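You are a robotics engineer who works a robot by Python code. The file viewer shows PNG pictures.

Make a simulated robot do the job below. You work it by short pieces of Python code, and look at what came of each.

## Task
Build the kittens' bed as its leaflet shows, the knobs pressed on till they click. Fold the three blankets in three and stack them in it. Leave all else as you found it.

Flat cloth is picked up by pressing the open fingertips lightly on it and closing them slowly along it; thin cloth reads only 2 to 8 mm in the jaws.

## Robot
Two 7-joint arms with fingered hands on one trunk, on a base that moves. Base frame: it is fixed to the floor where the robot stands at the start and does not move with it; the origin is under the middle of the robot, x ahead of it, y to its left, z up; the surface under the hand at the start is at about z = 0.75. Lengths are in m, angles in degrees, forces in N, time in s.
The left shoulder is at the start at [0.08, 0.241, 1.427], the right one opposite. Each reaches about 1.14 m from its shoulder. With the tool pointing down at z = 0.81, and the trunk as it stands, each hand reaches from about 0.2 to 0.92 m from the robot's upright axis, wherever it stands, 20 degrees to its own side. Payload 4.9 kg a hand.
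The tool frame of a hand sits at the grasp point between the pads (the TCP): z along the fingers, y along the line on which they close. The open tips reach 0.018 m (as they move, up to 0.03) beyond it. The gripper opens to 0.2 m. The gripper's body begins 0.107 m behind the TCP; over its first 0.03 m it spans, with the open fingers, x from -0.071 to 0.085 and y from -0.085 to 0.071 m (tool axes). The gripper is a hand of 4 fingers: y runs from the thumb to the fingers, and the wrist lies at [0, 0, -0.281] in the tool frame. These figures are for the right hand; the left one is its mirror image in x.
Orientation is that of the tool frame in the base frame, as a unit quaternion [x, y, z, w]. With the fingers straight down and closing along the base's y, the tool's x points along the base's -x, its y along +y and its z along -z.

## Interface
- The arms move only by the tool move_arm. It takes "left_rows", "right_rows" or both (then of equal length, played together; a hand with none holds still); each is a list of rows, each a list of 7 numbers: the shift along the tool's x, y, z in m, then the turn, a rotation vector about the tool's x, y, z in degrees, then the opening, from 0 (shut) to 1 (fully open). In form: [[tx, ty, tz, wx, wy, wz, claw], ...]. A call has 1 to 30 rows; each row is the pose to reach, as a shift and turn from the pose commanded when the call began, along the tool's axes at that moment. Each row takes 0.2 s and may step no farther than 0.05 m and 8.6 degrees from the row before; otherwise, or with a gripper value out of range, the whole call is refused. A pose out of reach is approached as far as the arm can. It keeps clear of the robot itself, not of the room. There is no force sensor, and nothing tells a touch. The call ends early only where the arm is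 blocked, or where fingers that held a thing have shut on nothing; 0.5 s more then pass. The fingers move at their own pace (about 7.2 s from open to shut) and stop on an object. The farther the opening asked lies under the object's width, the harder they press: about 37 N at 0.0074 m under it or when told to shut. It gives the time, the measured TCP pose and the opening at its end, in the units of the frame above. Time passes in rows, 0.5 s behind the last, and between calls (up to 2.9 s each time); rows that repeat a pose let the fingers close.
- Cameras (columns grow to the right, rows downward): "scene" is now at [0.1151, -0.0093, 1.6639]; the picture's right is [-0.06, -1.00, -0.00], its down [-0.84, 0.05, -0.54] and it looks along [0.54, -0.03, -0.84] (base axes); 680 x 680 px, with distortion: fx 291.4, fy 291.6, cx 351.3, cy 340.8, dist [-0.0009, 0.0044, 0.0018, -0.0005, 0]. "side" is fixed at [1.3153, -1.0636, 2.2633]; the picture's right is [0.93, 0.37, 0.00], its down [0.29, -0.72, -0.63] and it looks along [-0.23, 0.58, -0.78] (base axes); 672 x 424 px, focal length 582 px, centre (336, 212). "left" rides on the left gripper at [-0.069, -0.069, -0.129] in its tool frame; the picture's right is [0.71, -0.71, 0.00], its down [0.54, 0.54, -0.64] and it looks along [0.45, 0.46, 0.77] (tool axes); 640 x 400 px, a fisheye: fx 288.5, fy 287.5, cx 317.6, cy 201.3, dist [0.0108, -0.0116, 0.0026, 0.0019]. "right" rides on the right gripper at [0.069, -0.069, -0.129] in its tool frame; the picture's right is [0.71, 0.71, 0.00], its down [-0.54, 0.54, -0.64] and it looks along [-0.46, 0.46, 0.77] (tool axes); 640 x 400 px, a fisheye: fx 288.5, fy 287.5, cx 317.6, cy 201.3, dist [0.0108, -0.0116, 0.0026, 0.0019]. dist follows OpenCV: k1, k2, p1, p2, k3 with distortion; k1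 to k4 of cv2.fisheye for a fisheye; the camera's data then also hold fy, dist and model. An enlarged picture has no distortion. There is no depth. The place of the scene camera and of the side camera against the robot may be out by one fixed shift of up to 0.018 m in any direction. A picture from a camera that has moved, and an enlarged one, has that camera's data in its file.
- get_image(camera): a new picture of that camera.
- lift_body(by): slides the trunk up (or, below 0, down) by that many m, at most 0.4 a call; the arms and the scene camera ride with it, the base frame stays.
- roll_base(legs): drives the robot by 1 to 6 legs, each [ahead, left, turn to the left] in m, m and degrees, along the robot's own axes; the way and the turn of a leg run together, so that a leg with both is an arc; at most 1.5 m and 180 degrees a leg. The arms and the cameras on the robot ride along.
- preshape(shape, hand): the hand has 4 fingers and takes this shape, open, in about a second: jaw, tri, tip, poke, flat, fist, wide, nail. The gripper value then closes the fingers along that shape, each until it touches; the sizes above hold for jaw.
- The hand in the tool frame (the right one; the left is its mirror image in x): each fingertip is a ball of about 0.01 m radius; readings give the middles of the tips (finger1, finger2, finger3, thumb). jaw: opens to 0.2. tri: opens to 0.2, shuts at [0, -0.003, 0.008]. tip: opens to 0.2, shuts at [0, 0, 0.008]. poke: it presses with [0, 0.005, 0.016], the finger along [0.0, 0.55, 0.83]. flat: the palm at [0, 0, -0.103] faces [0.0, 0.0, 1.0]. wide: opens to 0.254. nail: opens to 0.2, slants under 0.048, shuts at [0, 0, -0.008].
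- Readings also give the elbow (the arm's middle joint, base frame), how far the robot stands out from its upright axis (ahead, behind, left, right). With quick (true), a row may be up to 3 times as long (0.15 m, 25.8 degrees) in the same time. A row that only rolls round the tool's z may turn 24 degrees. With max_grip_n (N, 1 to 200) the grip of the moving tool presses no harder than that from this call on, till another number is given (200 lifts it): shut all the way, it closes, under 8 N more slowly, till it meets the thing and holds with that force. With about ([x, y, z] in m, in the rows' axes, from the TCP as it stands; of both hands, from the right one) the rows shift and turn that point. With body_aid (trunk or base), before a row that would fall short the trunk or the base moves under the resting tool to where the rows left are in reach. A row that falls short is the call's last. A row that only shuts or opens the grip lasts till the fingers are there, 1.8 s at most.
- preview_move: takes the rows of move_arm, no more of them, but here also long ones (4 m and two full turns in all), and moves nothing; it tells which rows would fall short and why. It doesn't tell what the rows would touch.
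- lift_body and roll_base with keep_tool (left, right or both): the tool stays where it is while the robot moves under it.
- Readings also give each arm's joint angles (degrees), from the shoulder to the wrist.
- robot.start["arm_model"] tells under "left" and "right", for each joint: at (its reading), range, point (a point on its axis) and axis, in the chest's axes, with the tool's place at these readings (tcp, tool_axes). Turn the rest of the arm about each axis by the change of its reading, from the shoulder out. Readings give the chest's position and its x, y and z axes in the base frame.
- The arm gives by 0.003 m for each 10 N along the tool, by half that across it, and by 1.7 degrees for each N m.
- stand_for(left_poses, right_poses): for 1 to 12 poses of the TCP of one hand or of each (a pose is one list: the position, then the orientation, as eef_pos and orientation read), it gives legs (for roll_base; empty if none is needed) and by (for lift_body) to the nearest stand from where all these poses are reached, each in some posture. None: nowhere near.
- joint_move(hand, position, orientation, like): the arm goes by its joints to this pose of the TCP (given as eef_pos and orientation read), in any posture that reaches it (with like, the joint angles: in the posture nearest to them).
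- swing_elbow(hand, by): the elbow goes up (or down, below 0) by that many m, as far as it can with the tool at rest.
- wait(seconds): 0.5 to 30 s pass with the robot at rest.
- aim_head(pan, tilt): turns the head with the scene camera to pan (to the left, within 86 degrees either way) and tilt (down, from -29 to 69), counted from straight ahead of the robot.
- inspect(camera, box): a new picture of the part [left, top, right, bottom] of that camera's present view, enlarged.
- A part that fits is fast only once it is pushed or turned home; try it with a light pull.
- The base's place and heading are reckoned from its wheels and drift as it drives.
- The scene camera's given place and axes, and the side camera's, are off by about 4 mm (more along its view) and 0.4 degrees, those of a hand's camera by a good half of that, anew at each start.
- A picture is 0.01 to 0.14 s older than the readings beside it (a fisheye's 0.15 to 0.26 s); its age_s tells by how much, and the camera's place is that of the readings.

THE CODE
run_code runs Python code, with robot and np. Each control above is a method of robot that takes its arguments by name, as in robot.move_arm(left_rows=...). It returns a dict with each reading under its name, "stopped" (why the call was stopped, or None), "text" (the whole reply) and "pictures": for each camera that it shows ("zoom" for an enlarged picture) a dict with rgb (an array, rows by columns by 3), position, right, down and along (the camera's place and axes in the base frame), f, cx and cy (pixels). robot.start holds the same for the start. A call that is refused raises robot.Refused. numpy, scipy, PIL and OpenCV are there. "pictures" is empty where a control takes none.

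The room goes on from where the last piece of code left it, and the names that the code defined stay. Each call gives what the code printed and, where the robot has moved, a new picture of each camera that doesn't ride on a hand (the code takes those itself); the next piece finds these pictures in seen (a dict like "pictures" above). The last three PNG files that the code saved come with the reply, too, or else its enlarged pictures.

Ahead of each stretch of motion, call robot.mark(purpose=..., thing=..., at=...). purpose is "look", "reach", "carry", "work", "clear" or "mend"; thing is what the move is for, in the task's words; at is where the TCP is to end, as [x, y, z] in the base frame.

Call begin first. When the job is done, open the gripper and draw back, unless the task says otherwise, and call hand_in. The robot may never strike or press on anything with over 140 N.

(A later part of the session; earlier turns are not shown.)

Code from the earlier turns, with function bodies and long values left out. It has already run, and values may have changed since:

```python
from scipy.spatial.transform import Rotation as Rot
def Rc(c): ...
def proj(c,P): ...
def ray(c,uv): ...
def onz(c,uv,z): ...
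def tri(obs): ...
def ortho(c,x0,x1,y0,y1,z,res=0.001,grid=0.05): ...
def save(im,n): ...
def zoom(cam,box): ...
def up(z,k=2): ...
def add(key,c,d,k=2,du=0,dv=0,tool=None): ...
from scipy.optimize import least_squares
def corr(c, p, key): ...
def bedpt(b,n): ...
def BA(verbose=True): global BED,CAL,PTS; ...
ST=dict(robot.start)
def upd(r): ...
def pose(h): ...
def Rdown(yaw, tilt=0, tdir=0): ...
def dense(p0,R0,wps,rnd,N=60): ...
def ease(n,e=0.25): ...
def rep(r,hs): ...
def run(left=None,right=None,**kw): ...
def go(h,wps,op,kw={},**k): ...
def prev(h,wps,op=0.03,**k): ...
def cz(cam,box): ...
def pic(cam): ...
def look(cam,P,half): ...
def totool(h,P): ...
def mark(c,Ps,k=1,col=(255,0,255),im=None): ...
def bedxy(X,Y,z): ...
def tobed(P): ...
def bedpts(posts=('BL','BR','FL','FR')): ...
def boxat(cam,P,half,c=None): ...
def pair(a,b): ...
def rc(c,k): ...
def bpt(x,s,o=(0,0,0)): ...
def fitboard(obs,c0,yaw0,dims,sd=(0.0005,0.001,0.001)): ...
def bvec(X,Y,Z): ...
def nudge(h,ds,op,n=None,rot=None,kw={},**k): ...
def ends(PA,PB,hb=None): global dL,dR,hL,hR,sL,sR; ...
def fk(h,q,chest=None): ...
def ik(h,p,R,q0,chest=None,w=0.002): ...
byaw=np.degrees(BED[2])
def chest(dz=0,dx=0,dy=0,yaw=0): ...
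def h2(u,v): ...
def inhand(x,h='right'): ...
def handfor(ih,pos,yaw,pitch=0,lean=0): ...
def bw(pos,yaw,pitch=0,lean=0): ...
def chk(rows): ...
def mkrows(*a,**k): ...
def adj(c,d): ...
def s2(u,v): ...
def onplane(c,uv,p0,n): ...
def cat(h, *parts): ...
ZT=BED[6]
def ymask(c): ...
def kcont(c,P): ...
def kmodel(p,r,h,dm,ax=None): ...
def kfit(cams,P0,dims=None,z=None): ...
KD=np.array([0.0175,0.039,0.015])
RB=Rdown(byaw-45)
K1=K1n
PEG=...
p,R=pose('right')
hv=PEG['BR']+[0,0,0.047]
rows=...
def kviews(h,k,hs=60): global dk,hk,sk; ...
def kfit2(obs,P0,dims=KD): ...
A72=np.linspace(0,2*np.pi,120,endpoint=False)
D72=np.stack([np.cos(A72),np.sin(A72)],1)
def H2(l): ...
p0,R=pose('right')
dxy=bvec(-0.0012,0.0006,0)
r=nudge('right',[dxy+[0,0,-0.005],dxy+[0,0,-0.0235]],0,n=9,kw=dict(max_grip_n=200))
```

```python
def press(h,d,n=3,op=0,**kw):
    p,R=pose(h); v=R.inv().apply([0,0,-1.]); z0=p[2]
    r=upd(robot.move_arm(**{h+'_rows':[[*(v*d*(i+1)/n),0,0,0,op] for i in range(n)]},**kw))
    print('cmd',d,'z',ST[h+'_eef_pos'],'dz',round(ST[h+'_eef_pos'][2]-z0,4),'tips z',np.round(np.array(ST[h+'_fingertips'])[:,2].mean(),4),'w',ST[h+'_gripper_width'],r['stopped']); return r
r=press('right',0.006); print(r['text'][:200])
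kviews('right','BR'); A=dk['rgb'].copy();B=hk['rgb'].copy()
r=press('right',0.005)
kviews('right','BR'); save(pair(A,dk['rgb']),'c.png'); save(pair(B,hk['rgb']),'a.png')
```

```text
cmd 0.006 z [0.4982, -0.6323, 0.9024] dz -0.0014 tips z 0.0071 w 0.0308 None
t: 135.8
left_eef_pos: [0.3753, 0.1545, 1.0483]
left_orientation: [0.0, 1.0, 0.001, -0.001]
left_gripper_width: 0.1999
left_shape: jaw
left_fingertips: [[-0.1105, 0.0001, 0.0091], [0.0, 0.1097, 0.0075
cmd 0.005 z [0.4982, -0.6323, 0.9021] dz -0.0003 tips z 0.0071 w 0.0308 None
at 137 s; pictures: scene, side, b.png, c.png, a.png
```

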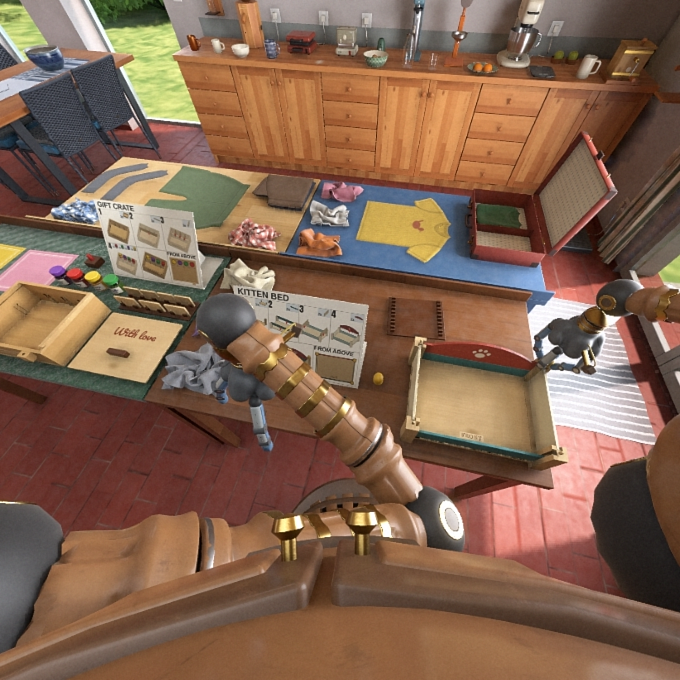

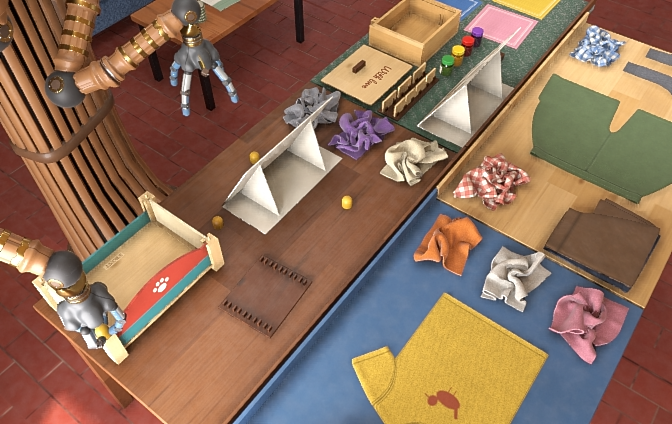

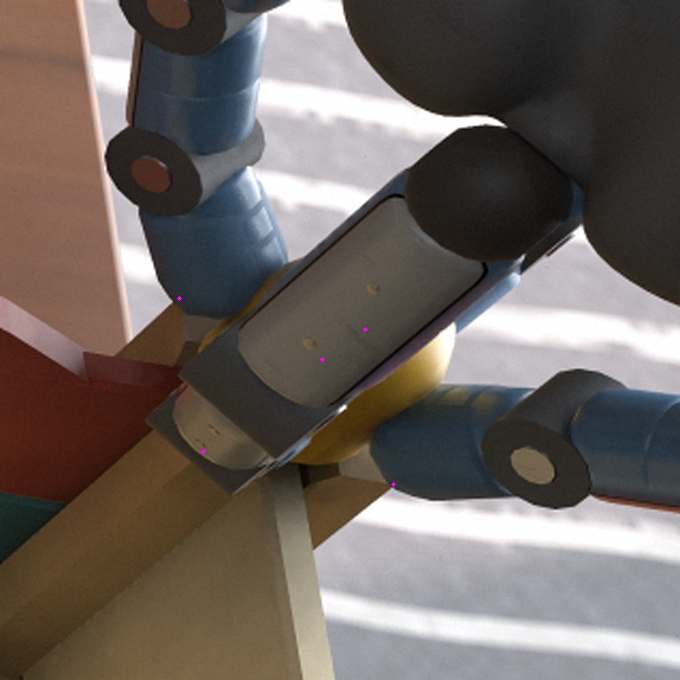

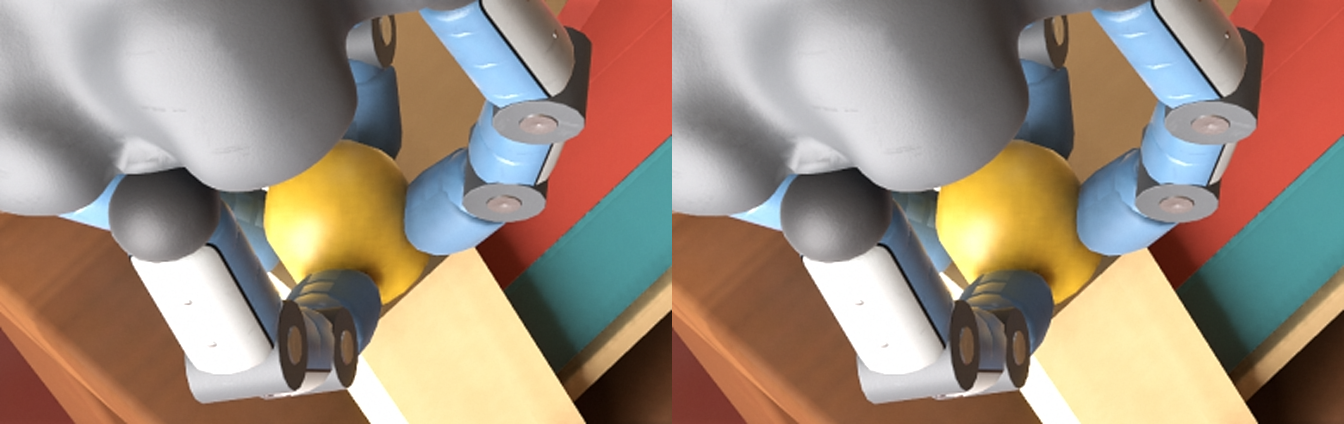

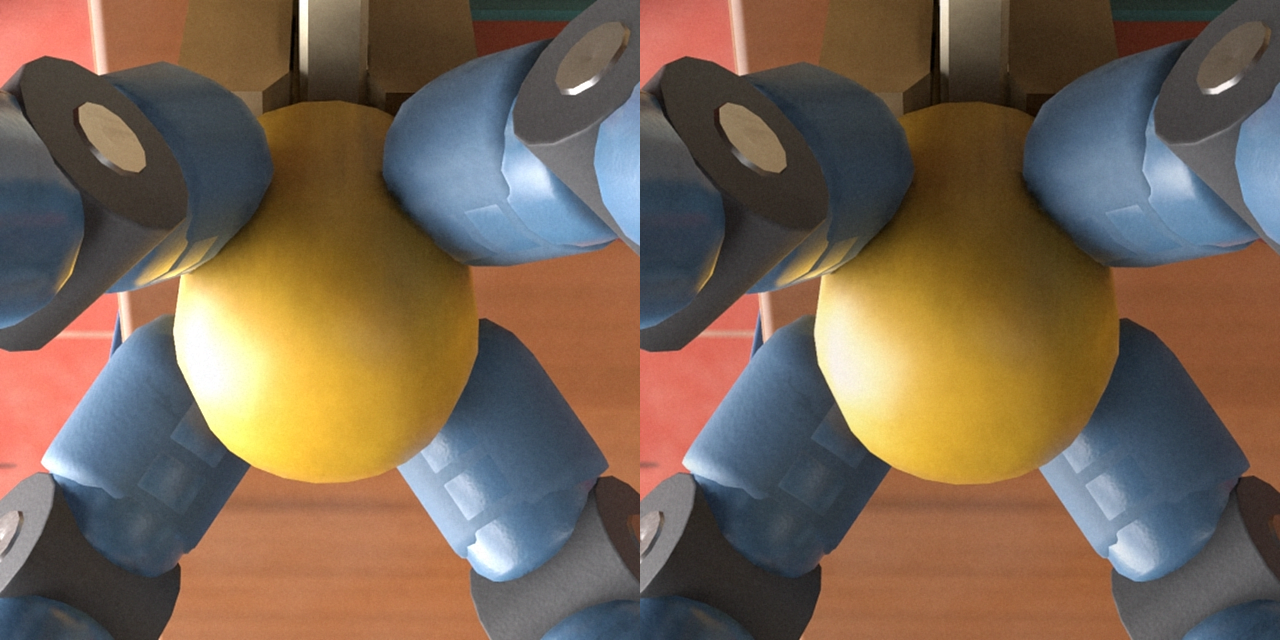

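```python
Bp=robot.inspect(camera='right',box=[270,110,370,210])['pictures']['zoom']['rgb']
r=press('right',-0.016,n=4)
Bq=robot.inspect(camera='right',box=[270,110,370,210])['pictures']['zoom']['rgb']
kviews('right','BR'); save(pair(Bp,Bq),'a.png')
```

```text
cmd -0.016 z [0.4982, -0.6323, 0.903] dz 0.0009 tips z 0.0071 w 0.0308 None
at 138 s; pictures: scene, side, b.png, c.png, a.png
```

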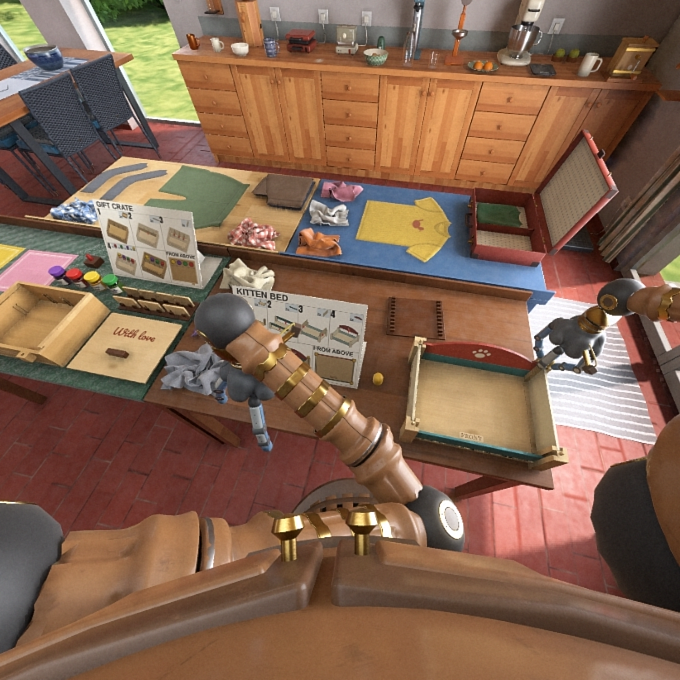

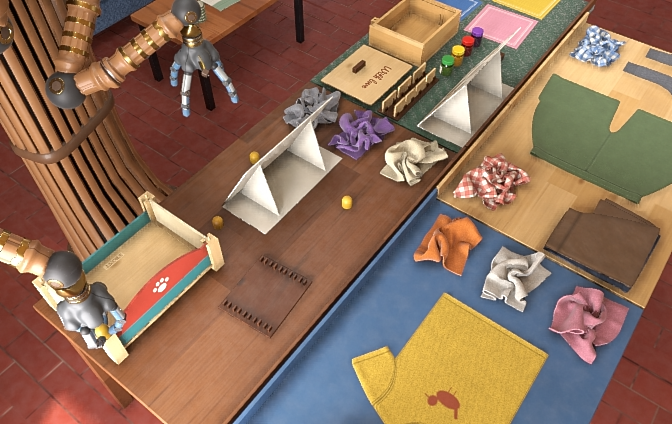

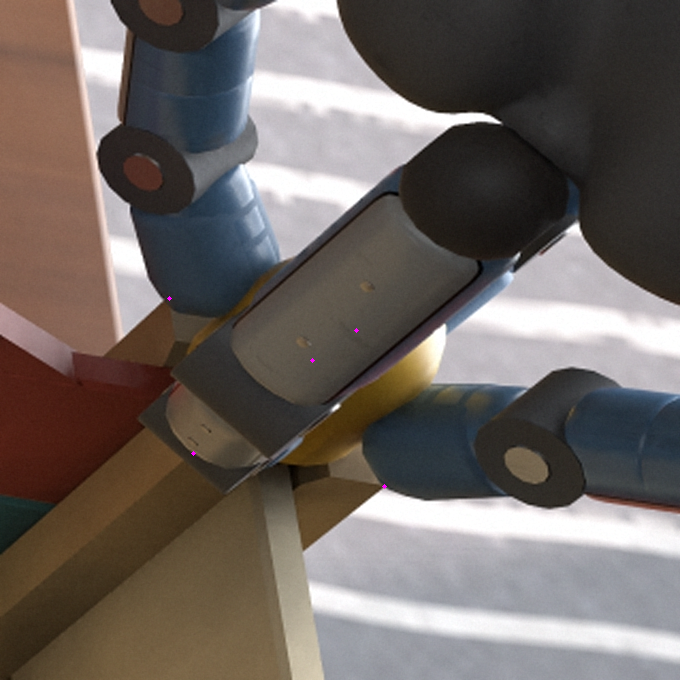

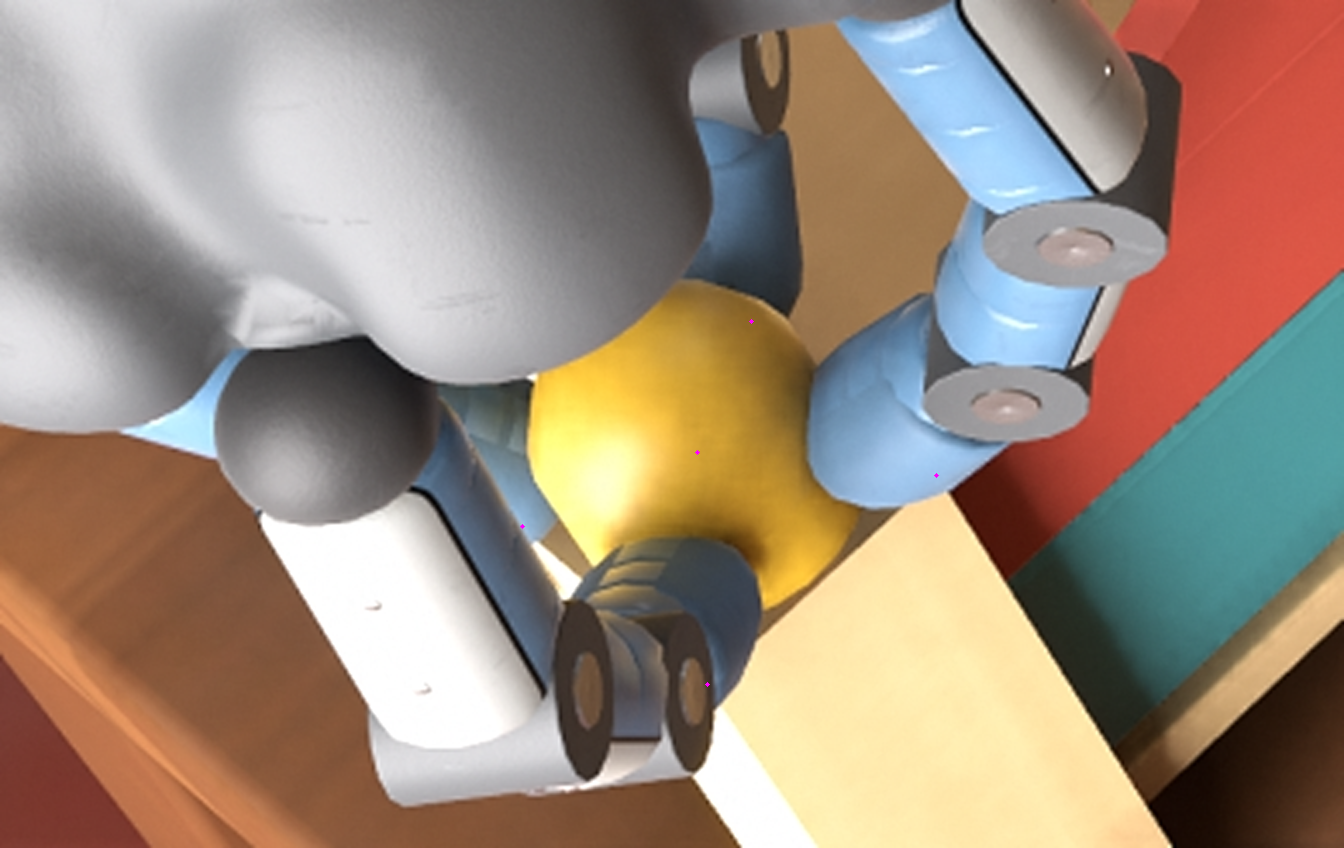

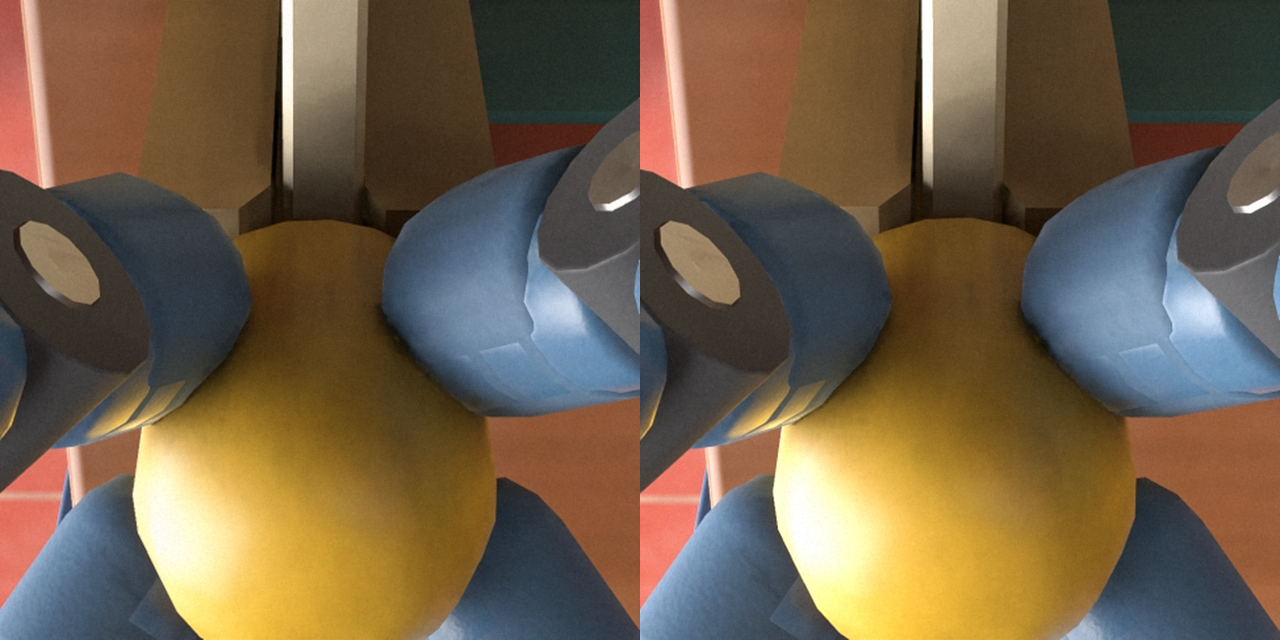

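```python
robot.mark(purpose='clear',thing='first knob',at=(PEG['BR']+[0,0,0.07]).tolist())
r=run(right=[[0,0,0,0,0,0,0.05/0.2]])
kviews('right','BR')
z2=cz('scene',[350,350,410,410]); z=look('side',[K1],30)
K1,_=kfit([z2,z],K1,KD,None); print(tobed(K1))
```

```text
t 138.9 stopped None
right [ 0.4981 -0.6323  0.9066] yaw -60.10 z [-0.    -0.004 -1.   ] w 0.0498 J [82.4, 93.0, -127.7, 98.9, 86.3, -52.4, -13.0] el [0.172, -0.681, 1.445]
[ 0.5315 -0.1296  0.7458] [0.0175 0.039  0.015 ] rms 1.16
[[0.03400456 0.30419518 0.74575638]]
at 139 s; pictures: scene, side, a.png, b.png, c.png
```

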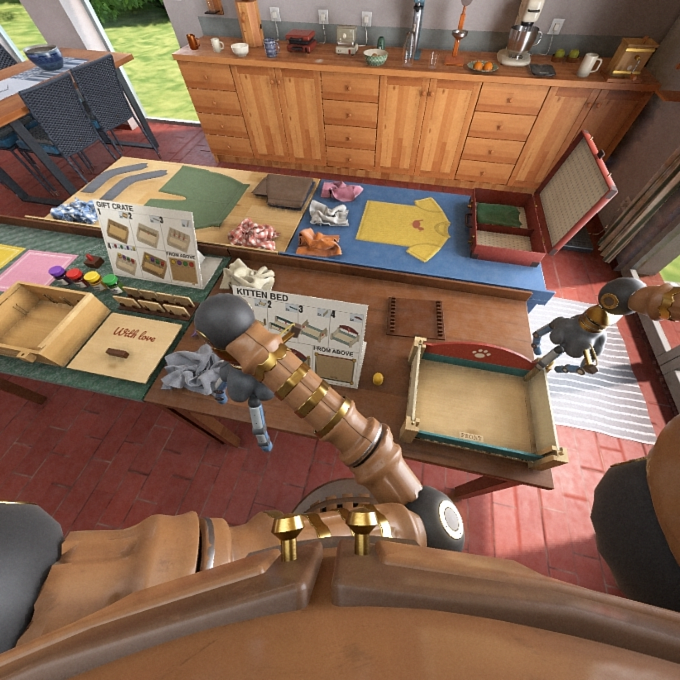

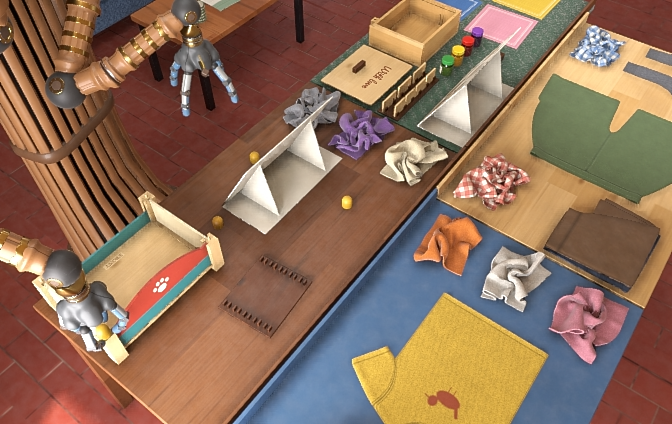

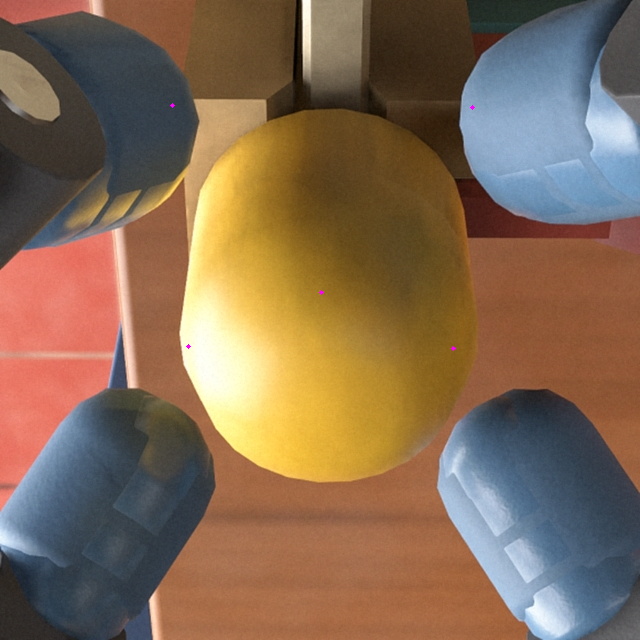

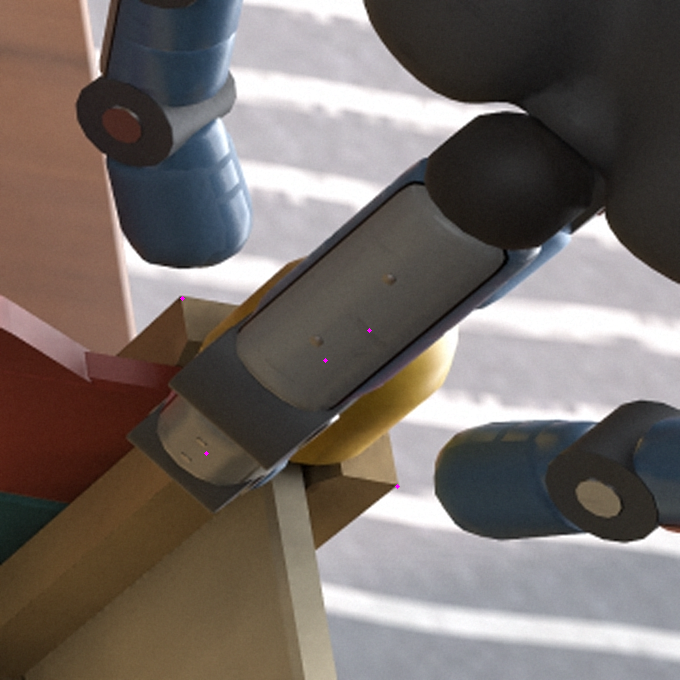

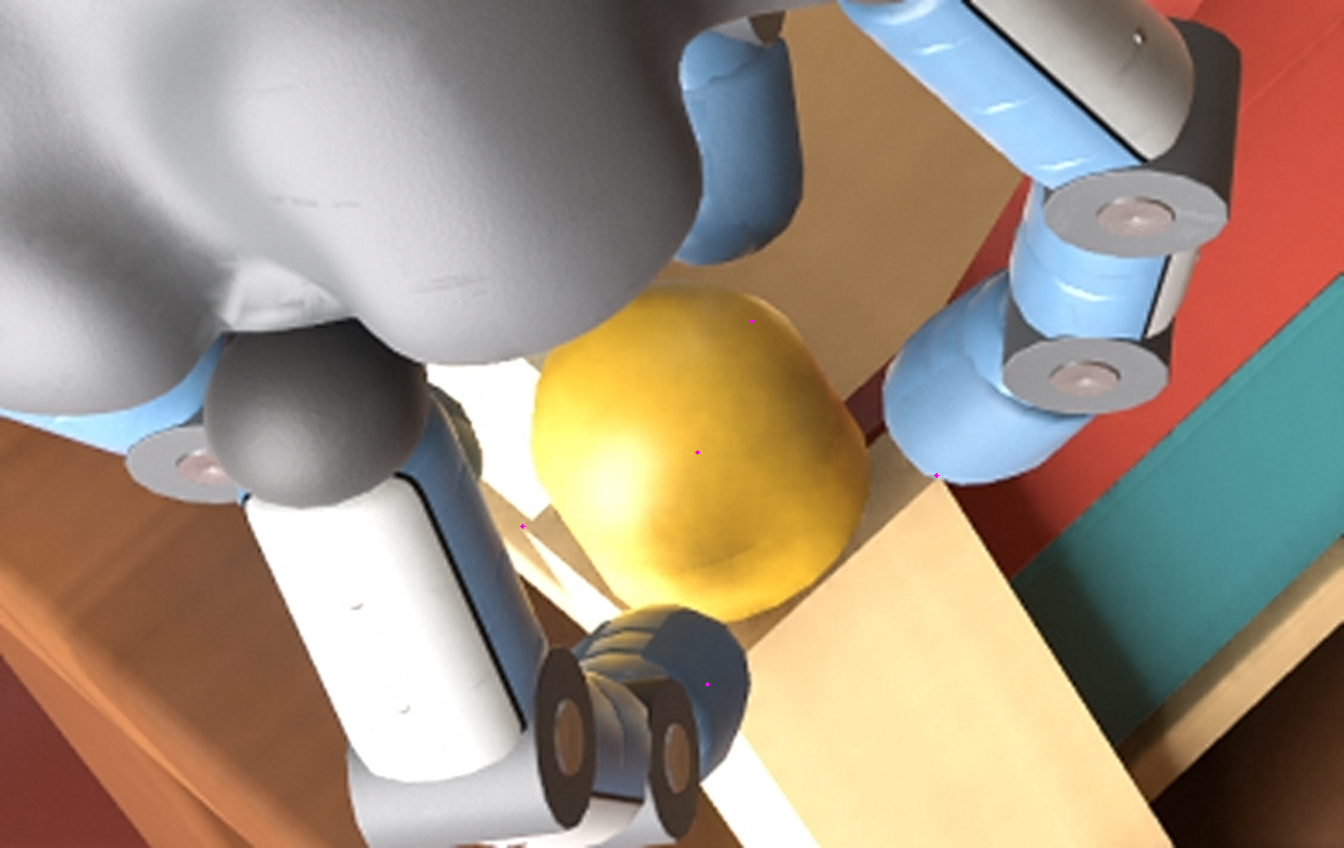

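```python
g=np.array([K1[0],K1[1],ZT+0.027]); RK=Rdown(byaw-45-4,3,byaw+90)
robot.mark(purpose='reach',thing='second knob',at=g.tolist())
p,R=pose('right')
rows=mkrows('right',[(p+[0,0,0.045],R),(bedxy(0.06,0.0,0.96),RB),(bedxy(0.0,0.275,0.935),RK),(bedxy(0.005,0.288,0.85),RK),(g+[0,0,0.045],RK),(g+[0,0,0.038],RK)],0.05,n=28,rnd=0.016,e=0.35);chk(rows)
r=run(right=rows)
c=pic('right'); save(mark(c,np.vstack([kmodel(K1,*KD)[::3]]),2),'a.png')
```

```text
step 0.036 0.6
t 145.0 stopped None
right [ 0.5335 -0.1291  0.8127] yaw -64.62 z [ 0.01   0.05  -0.999] w 0.0493 J [41.6, 71.9, -124.1, 107.3, 59.8, -62.4, 52.6] el [0.415, -0.493, 1.286]
at 145 s; pictures: scene, side, a.png
```

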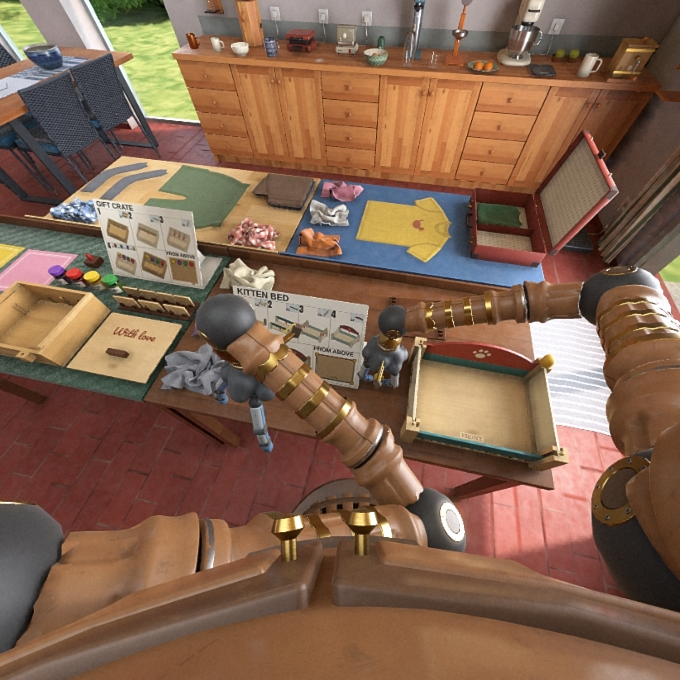

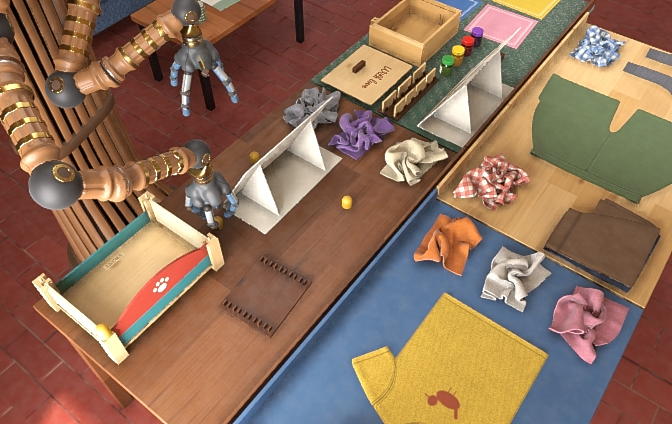

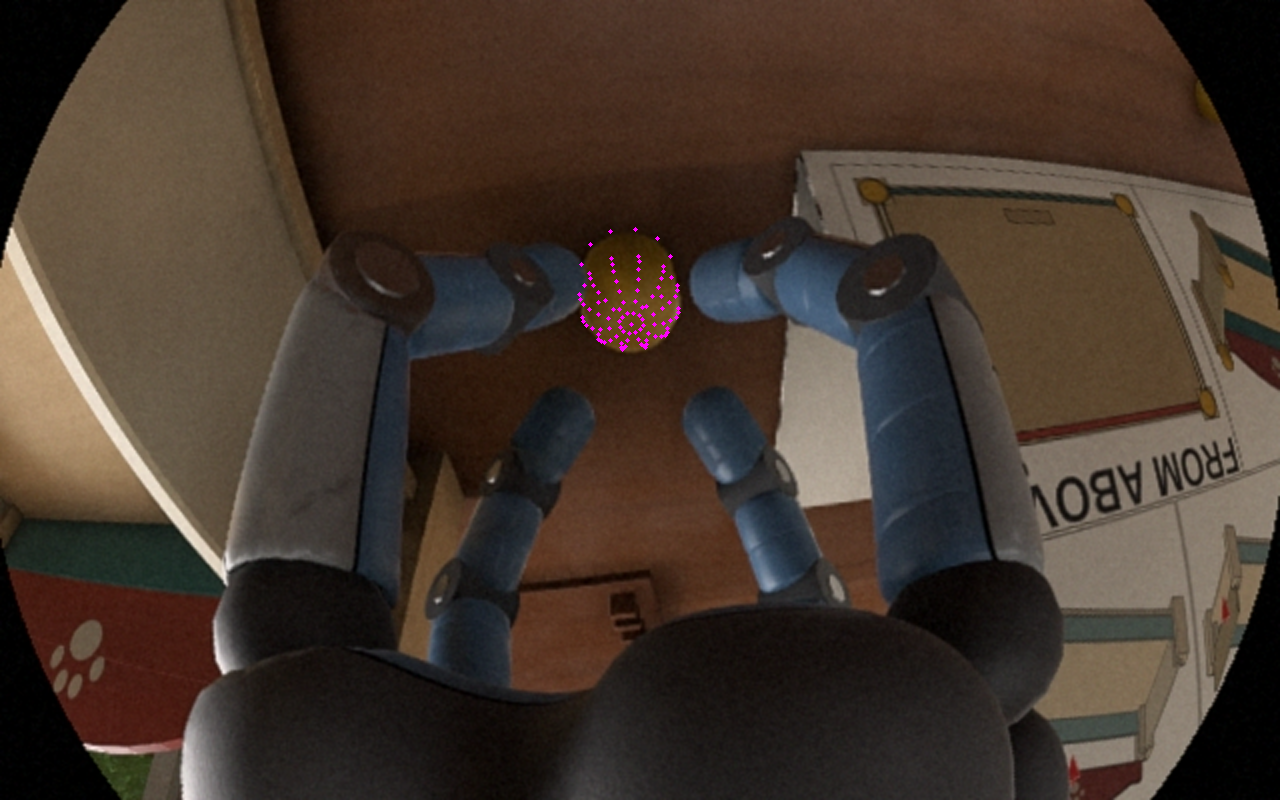

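```python
r=go('right',[(g+bvec(0.0005,-0.0005,0),RK)],0.05,n=8)
c=pic('right'); save(mark(c,np.vstack([kmodel(K1,*KD)[::3]]),2),'a.png')
if np.linalg.norm(pose('right')[0]-g)<0.003:
    r=run(right=[[0,0,0,0,0,0,0]],max_grip_n=20); print(r['right_fingertips'])
p,R=pose('right')
hv=PEG['FR']+[0,0,0.047]; RF=Rdown(byaw-45,1.5,byaw+90)
rows=mkrows('right',[(p+[0,0,0.035],R),(bedxy(0.005,0.285,0.86),R),(bedxy(-0.005,0.27,0.95),R),(hv+bvec(0.005,0.04,0.03),RF),(hv,RF)],0,n=27,rnd=0.016,e=0.3);chk(rows)
t=robot.preview_move(right_rows=rows)['text'];print(t)
print(ik('right',hv,RF,np.array([100,85,-135,125,60,-60,10.])))
```

```text
t 146.9 stopped None
right [ 0.5314 -0.1306  0.7735] yaw -64.06 z [ 0.017  0.053 -0.998] w 0.0493 J [41.0, 69.1, -126.4, 103.3, 57.2, -59.8, 51.6] el [0.411, -0.484, 1.264]
t 148.5 stopped None
right [ 0.5314 -0.1307  0.7736] yaw -64.05 z [ 0.017  0.05  -0.999] w 0.0266 J [41.0, 69.1, -126.4, 103.3, 57.2, -59.8, 51.6] el [0.411, -0.484, 1.264]
[[0.0239, 0.0001, 0.0064], [0.0, 0.0262, 0.0076], [-0.0235, 0.001, 0.0081], [0.0, -0.0218, 0.0076]]
step 0.035 0.3
every row is in reach
right fingertips at the last pose, as now bent (base frame): [[0.226, -0.541, 0.916], [0.26, -0.549, 0.915], [0.25, -0.581, 0.914], [0.22, -0.572, 0.914]]
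(array([ 107.,  102., -140.,  130.,   64.,  -44.,   -2.]), 0.0)
at 149 s; pictures: scene, side, a.png
```

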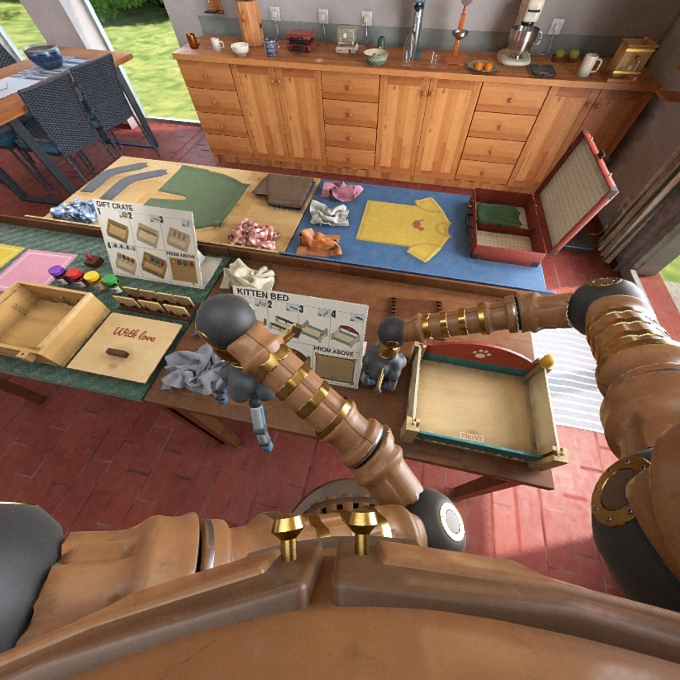

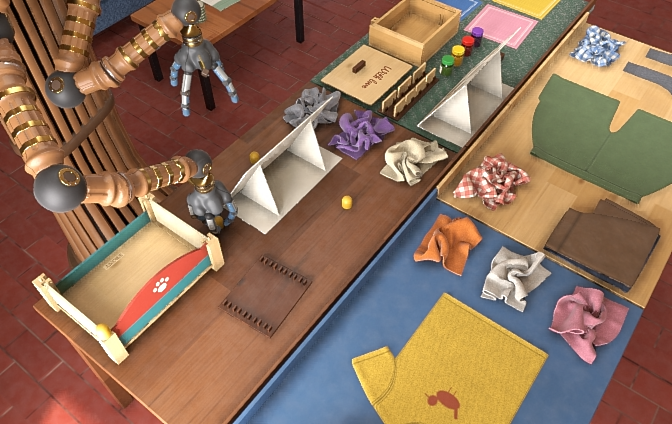

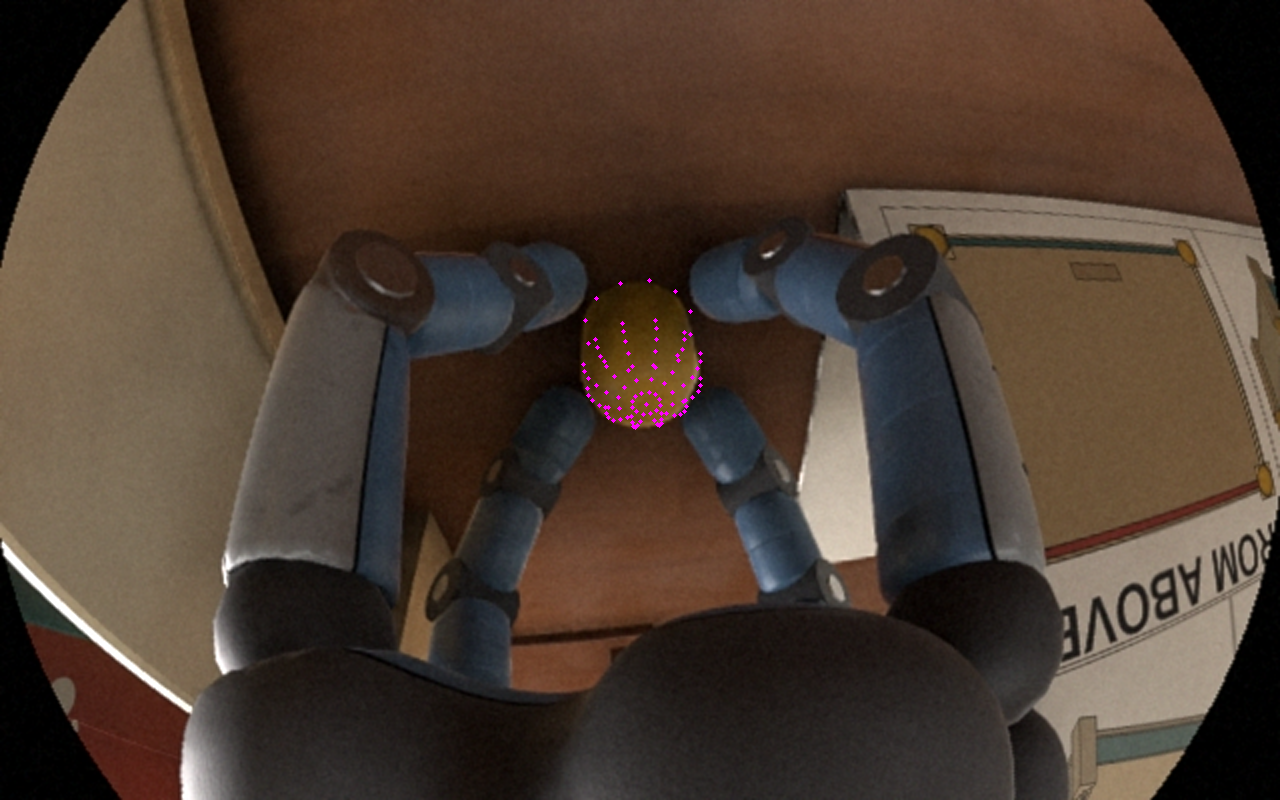

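```python
robot.mark(purpose='carry',thing='second knob',at=(PEG['FR']+[0,0,0.028]).tolist())
r=run(right=rows);print(r['right_fingertips'])
kviews('right','FR')
```

```text
t 154.3 stopped None
right [ 0.2374 -0.562   0.923 ] yaw -60.52 z [ 0.002  0.024 -1.   ] w 0.0266 J [100.2, 107.2, -146.4, 131.1, 61.7, -36.5, 5.9] el [0.025, -0.676, 1.546]
[[0.0239, 0.0001, 0.0064], [0.0, 0.0262, 0.0076], [-0.0235, 0.001, 0.0081], [0.0, -0.0218, 0.0076]]
at 154 s; pictures: scene, side, a.png, b.png, c.png
```

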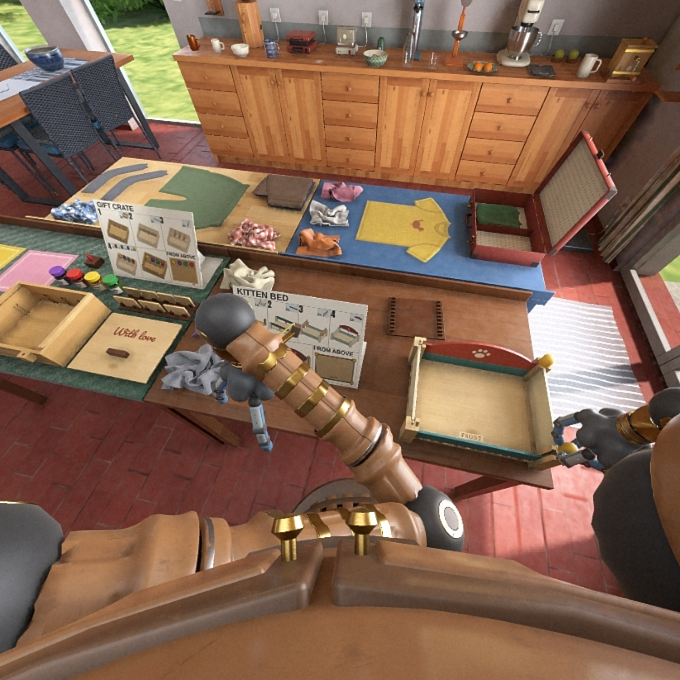

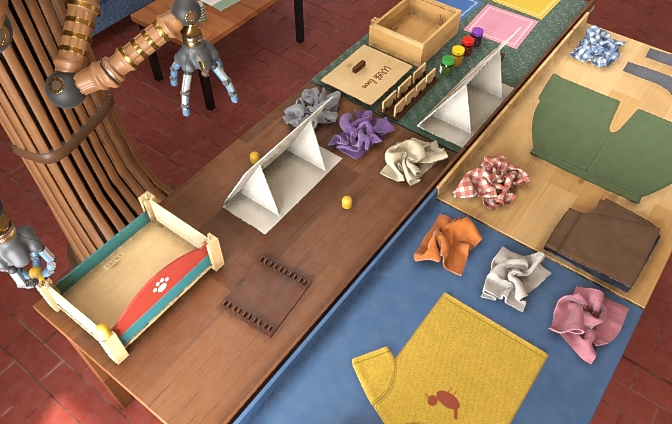

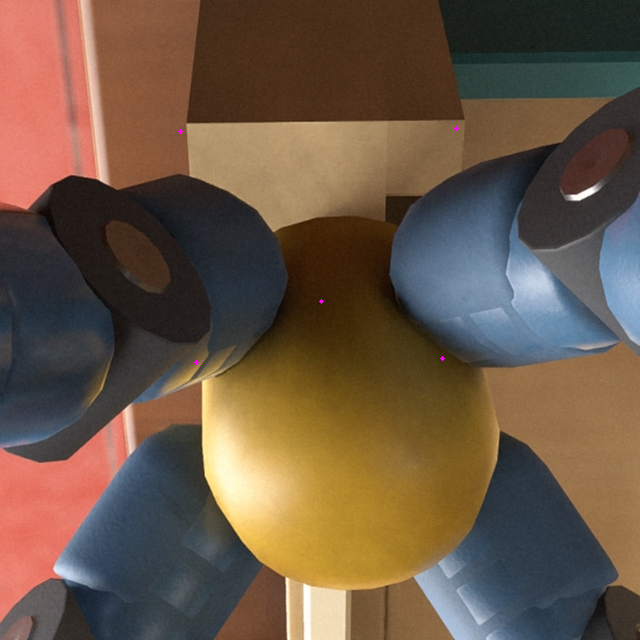

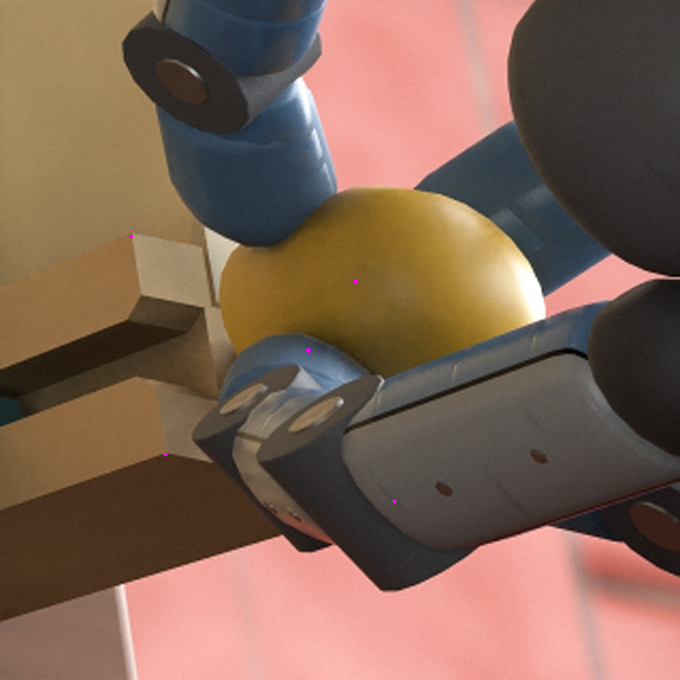

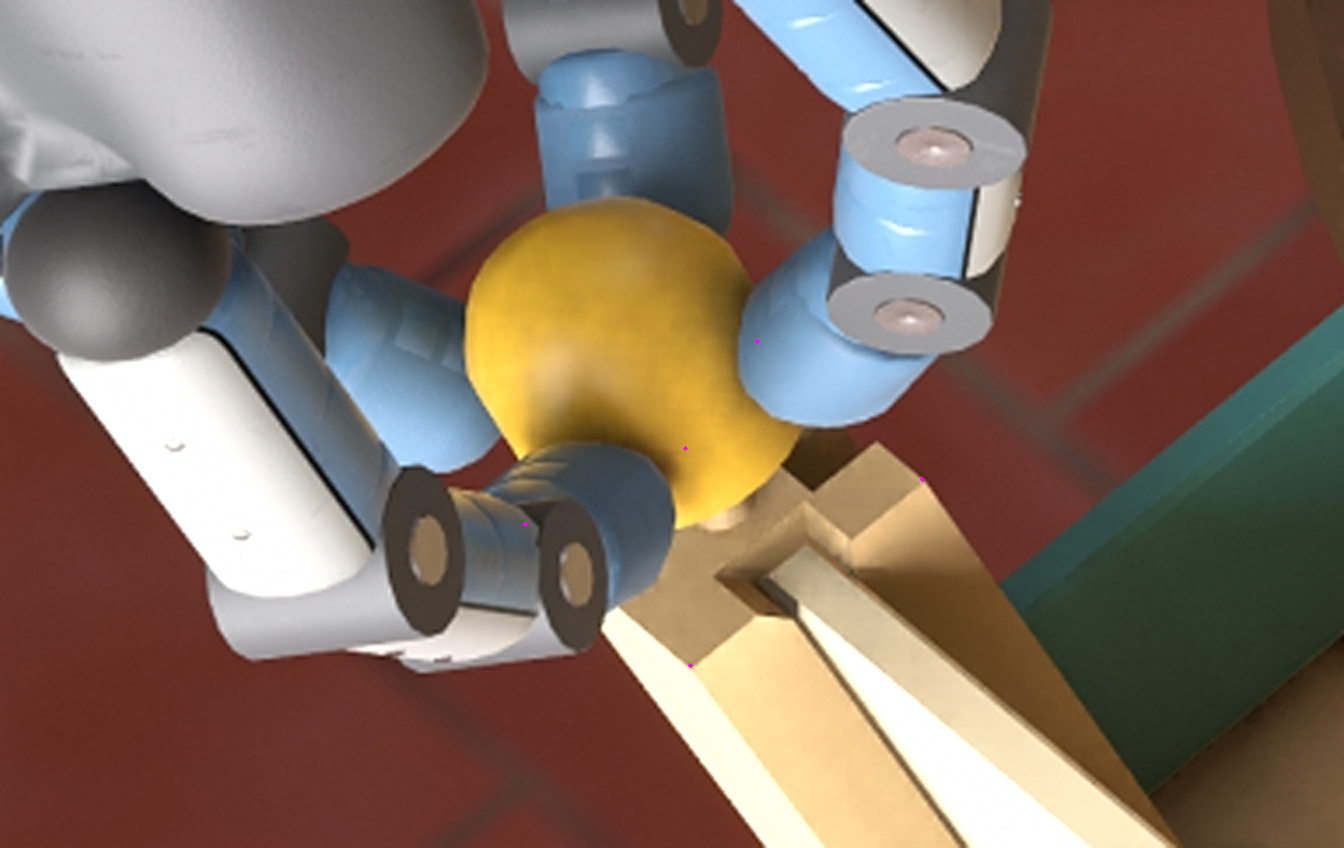

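```python
xk=kfit2([(adj(hk,{'FR_fr':(187,122),'FR_fl':(463,120)}),[(278,229),(305,219),(340,216),(372,218),(398,228),(203,385),(202,440),(215,505),(245,552),(290,580),(345,590),(400,583),(445,555),(485,500),(499,432),(490,385)]),
 (adj(sk,{'FR_bl':(132,235),'FR_fl':(164,455)}),[(238,250),(223,275),(220,305),(226,335),(345,190),(385,187),(430,192),(480,215),(520,250),(542,285),(545,312)]),
 (adj(dk,{'FR_br':h2(691,666),'FR_bl':h2(923,479)}),H2([(620,197),(560,208),(510,238),(475,280),(465,340),(475,385),(500,430),(520,458),(680,528),(720,514),(765,482),(797,437),(750,280),(725,243),(680,213)]))],PEG['FR']+[0,0,0.02])
print(tobed(PEG['FR']).round(4),tobed(pose('right')[0]).round(4))
prev('right',[(pose('right')[0]-[0,0,0.036],None)],0,n=8)
```

```text
bottom [[-0.1338 -0.1903  0.8968]] tilt [-2.4  2.4] dims [0.0168 0.0397 0.0162] rms 1.54
[[-0.1351 -0.1903  0.8769]] [[-0.1359 -0.1904  0.923 ]]
every row is in reach
right fingertips at the last pose, as now bent (base frame): [[0.226, -0.541, 0.88], [0.261, -0.549, 0.879], [0.25, -0.581, 0.878], [0.22, -0.572, 0.878]]
at 154 s; pictures: scene, side
```

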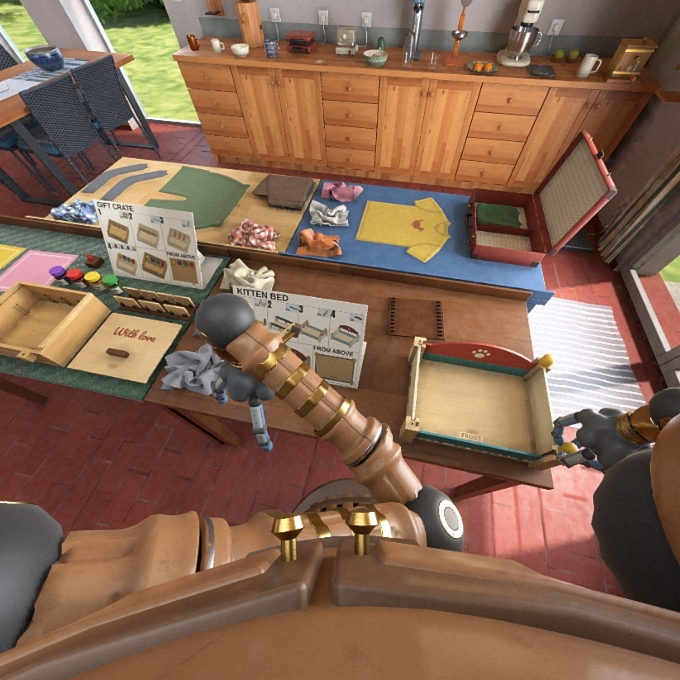

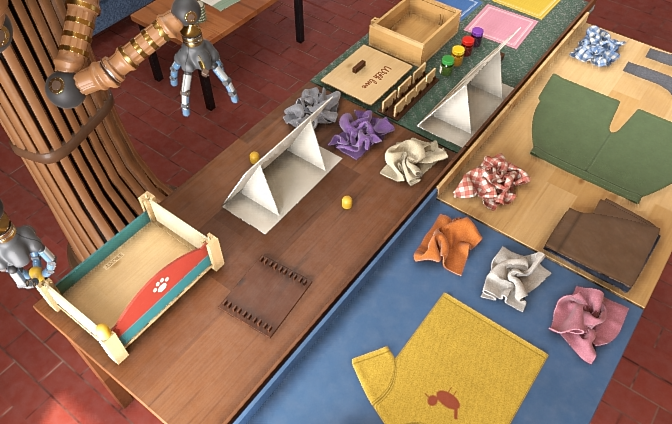

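```python
def seatpath(h,xk,k,over=0.003,f=0.8):
    p,R=pose(h); Q=Rot.from_rotvec([-f*xk[3],-f*xk[4],0]); off=Q.apply(p-xk[:3]); R1=Q*R
    return [(PEG[k]+[0,0,0.016]+off,R1),(PEG[k]+[0,0,-over]+off,R1)]
robot.mark(purpose='work',thing='second knob',at=(PEG['FR']+[0,0,0.026]).tolist())
w=seatpath('right',xk,'FR'); print(w[-1][0])
r=go('right',w,0,n=9,rnd=0.002,kw=dict(max_grip_n=200)); print(r['right_fingertips'])
kviews('right','FR')
```

```text
[ 0.23528732 -0.56248562  0.90003593]
t 156.3 stopped None
right [ 0.2355 -0.5624  0.9036] yaw -60.53 z [ 0.037  0.059 -0.998] w 0.0266 J [103.0, 104.1, -146.4, 128.7, 62.3, -34.9, 1.4] el [0.003, -0.677, 1.522]
[[0.0235, -0.0002, 0.0068], [-0.0001, 0.0253, 0.0076], [-0.0224, 0.0008, 0.0076], [0.0002, -0.0203, 0.0074]]
at 156 s; pictures: scene, side, a.png, b.png, c.png
```

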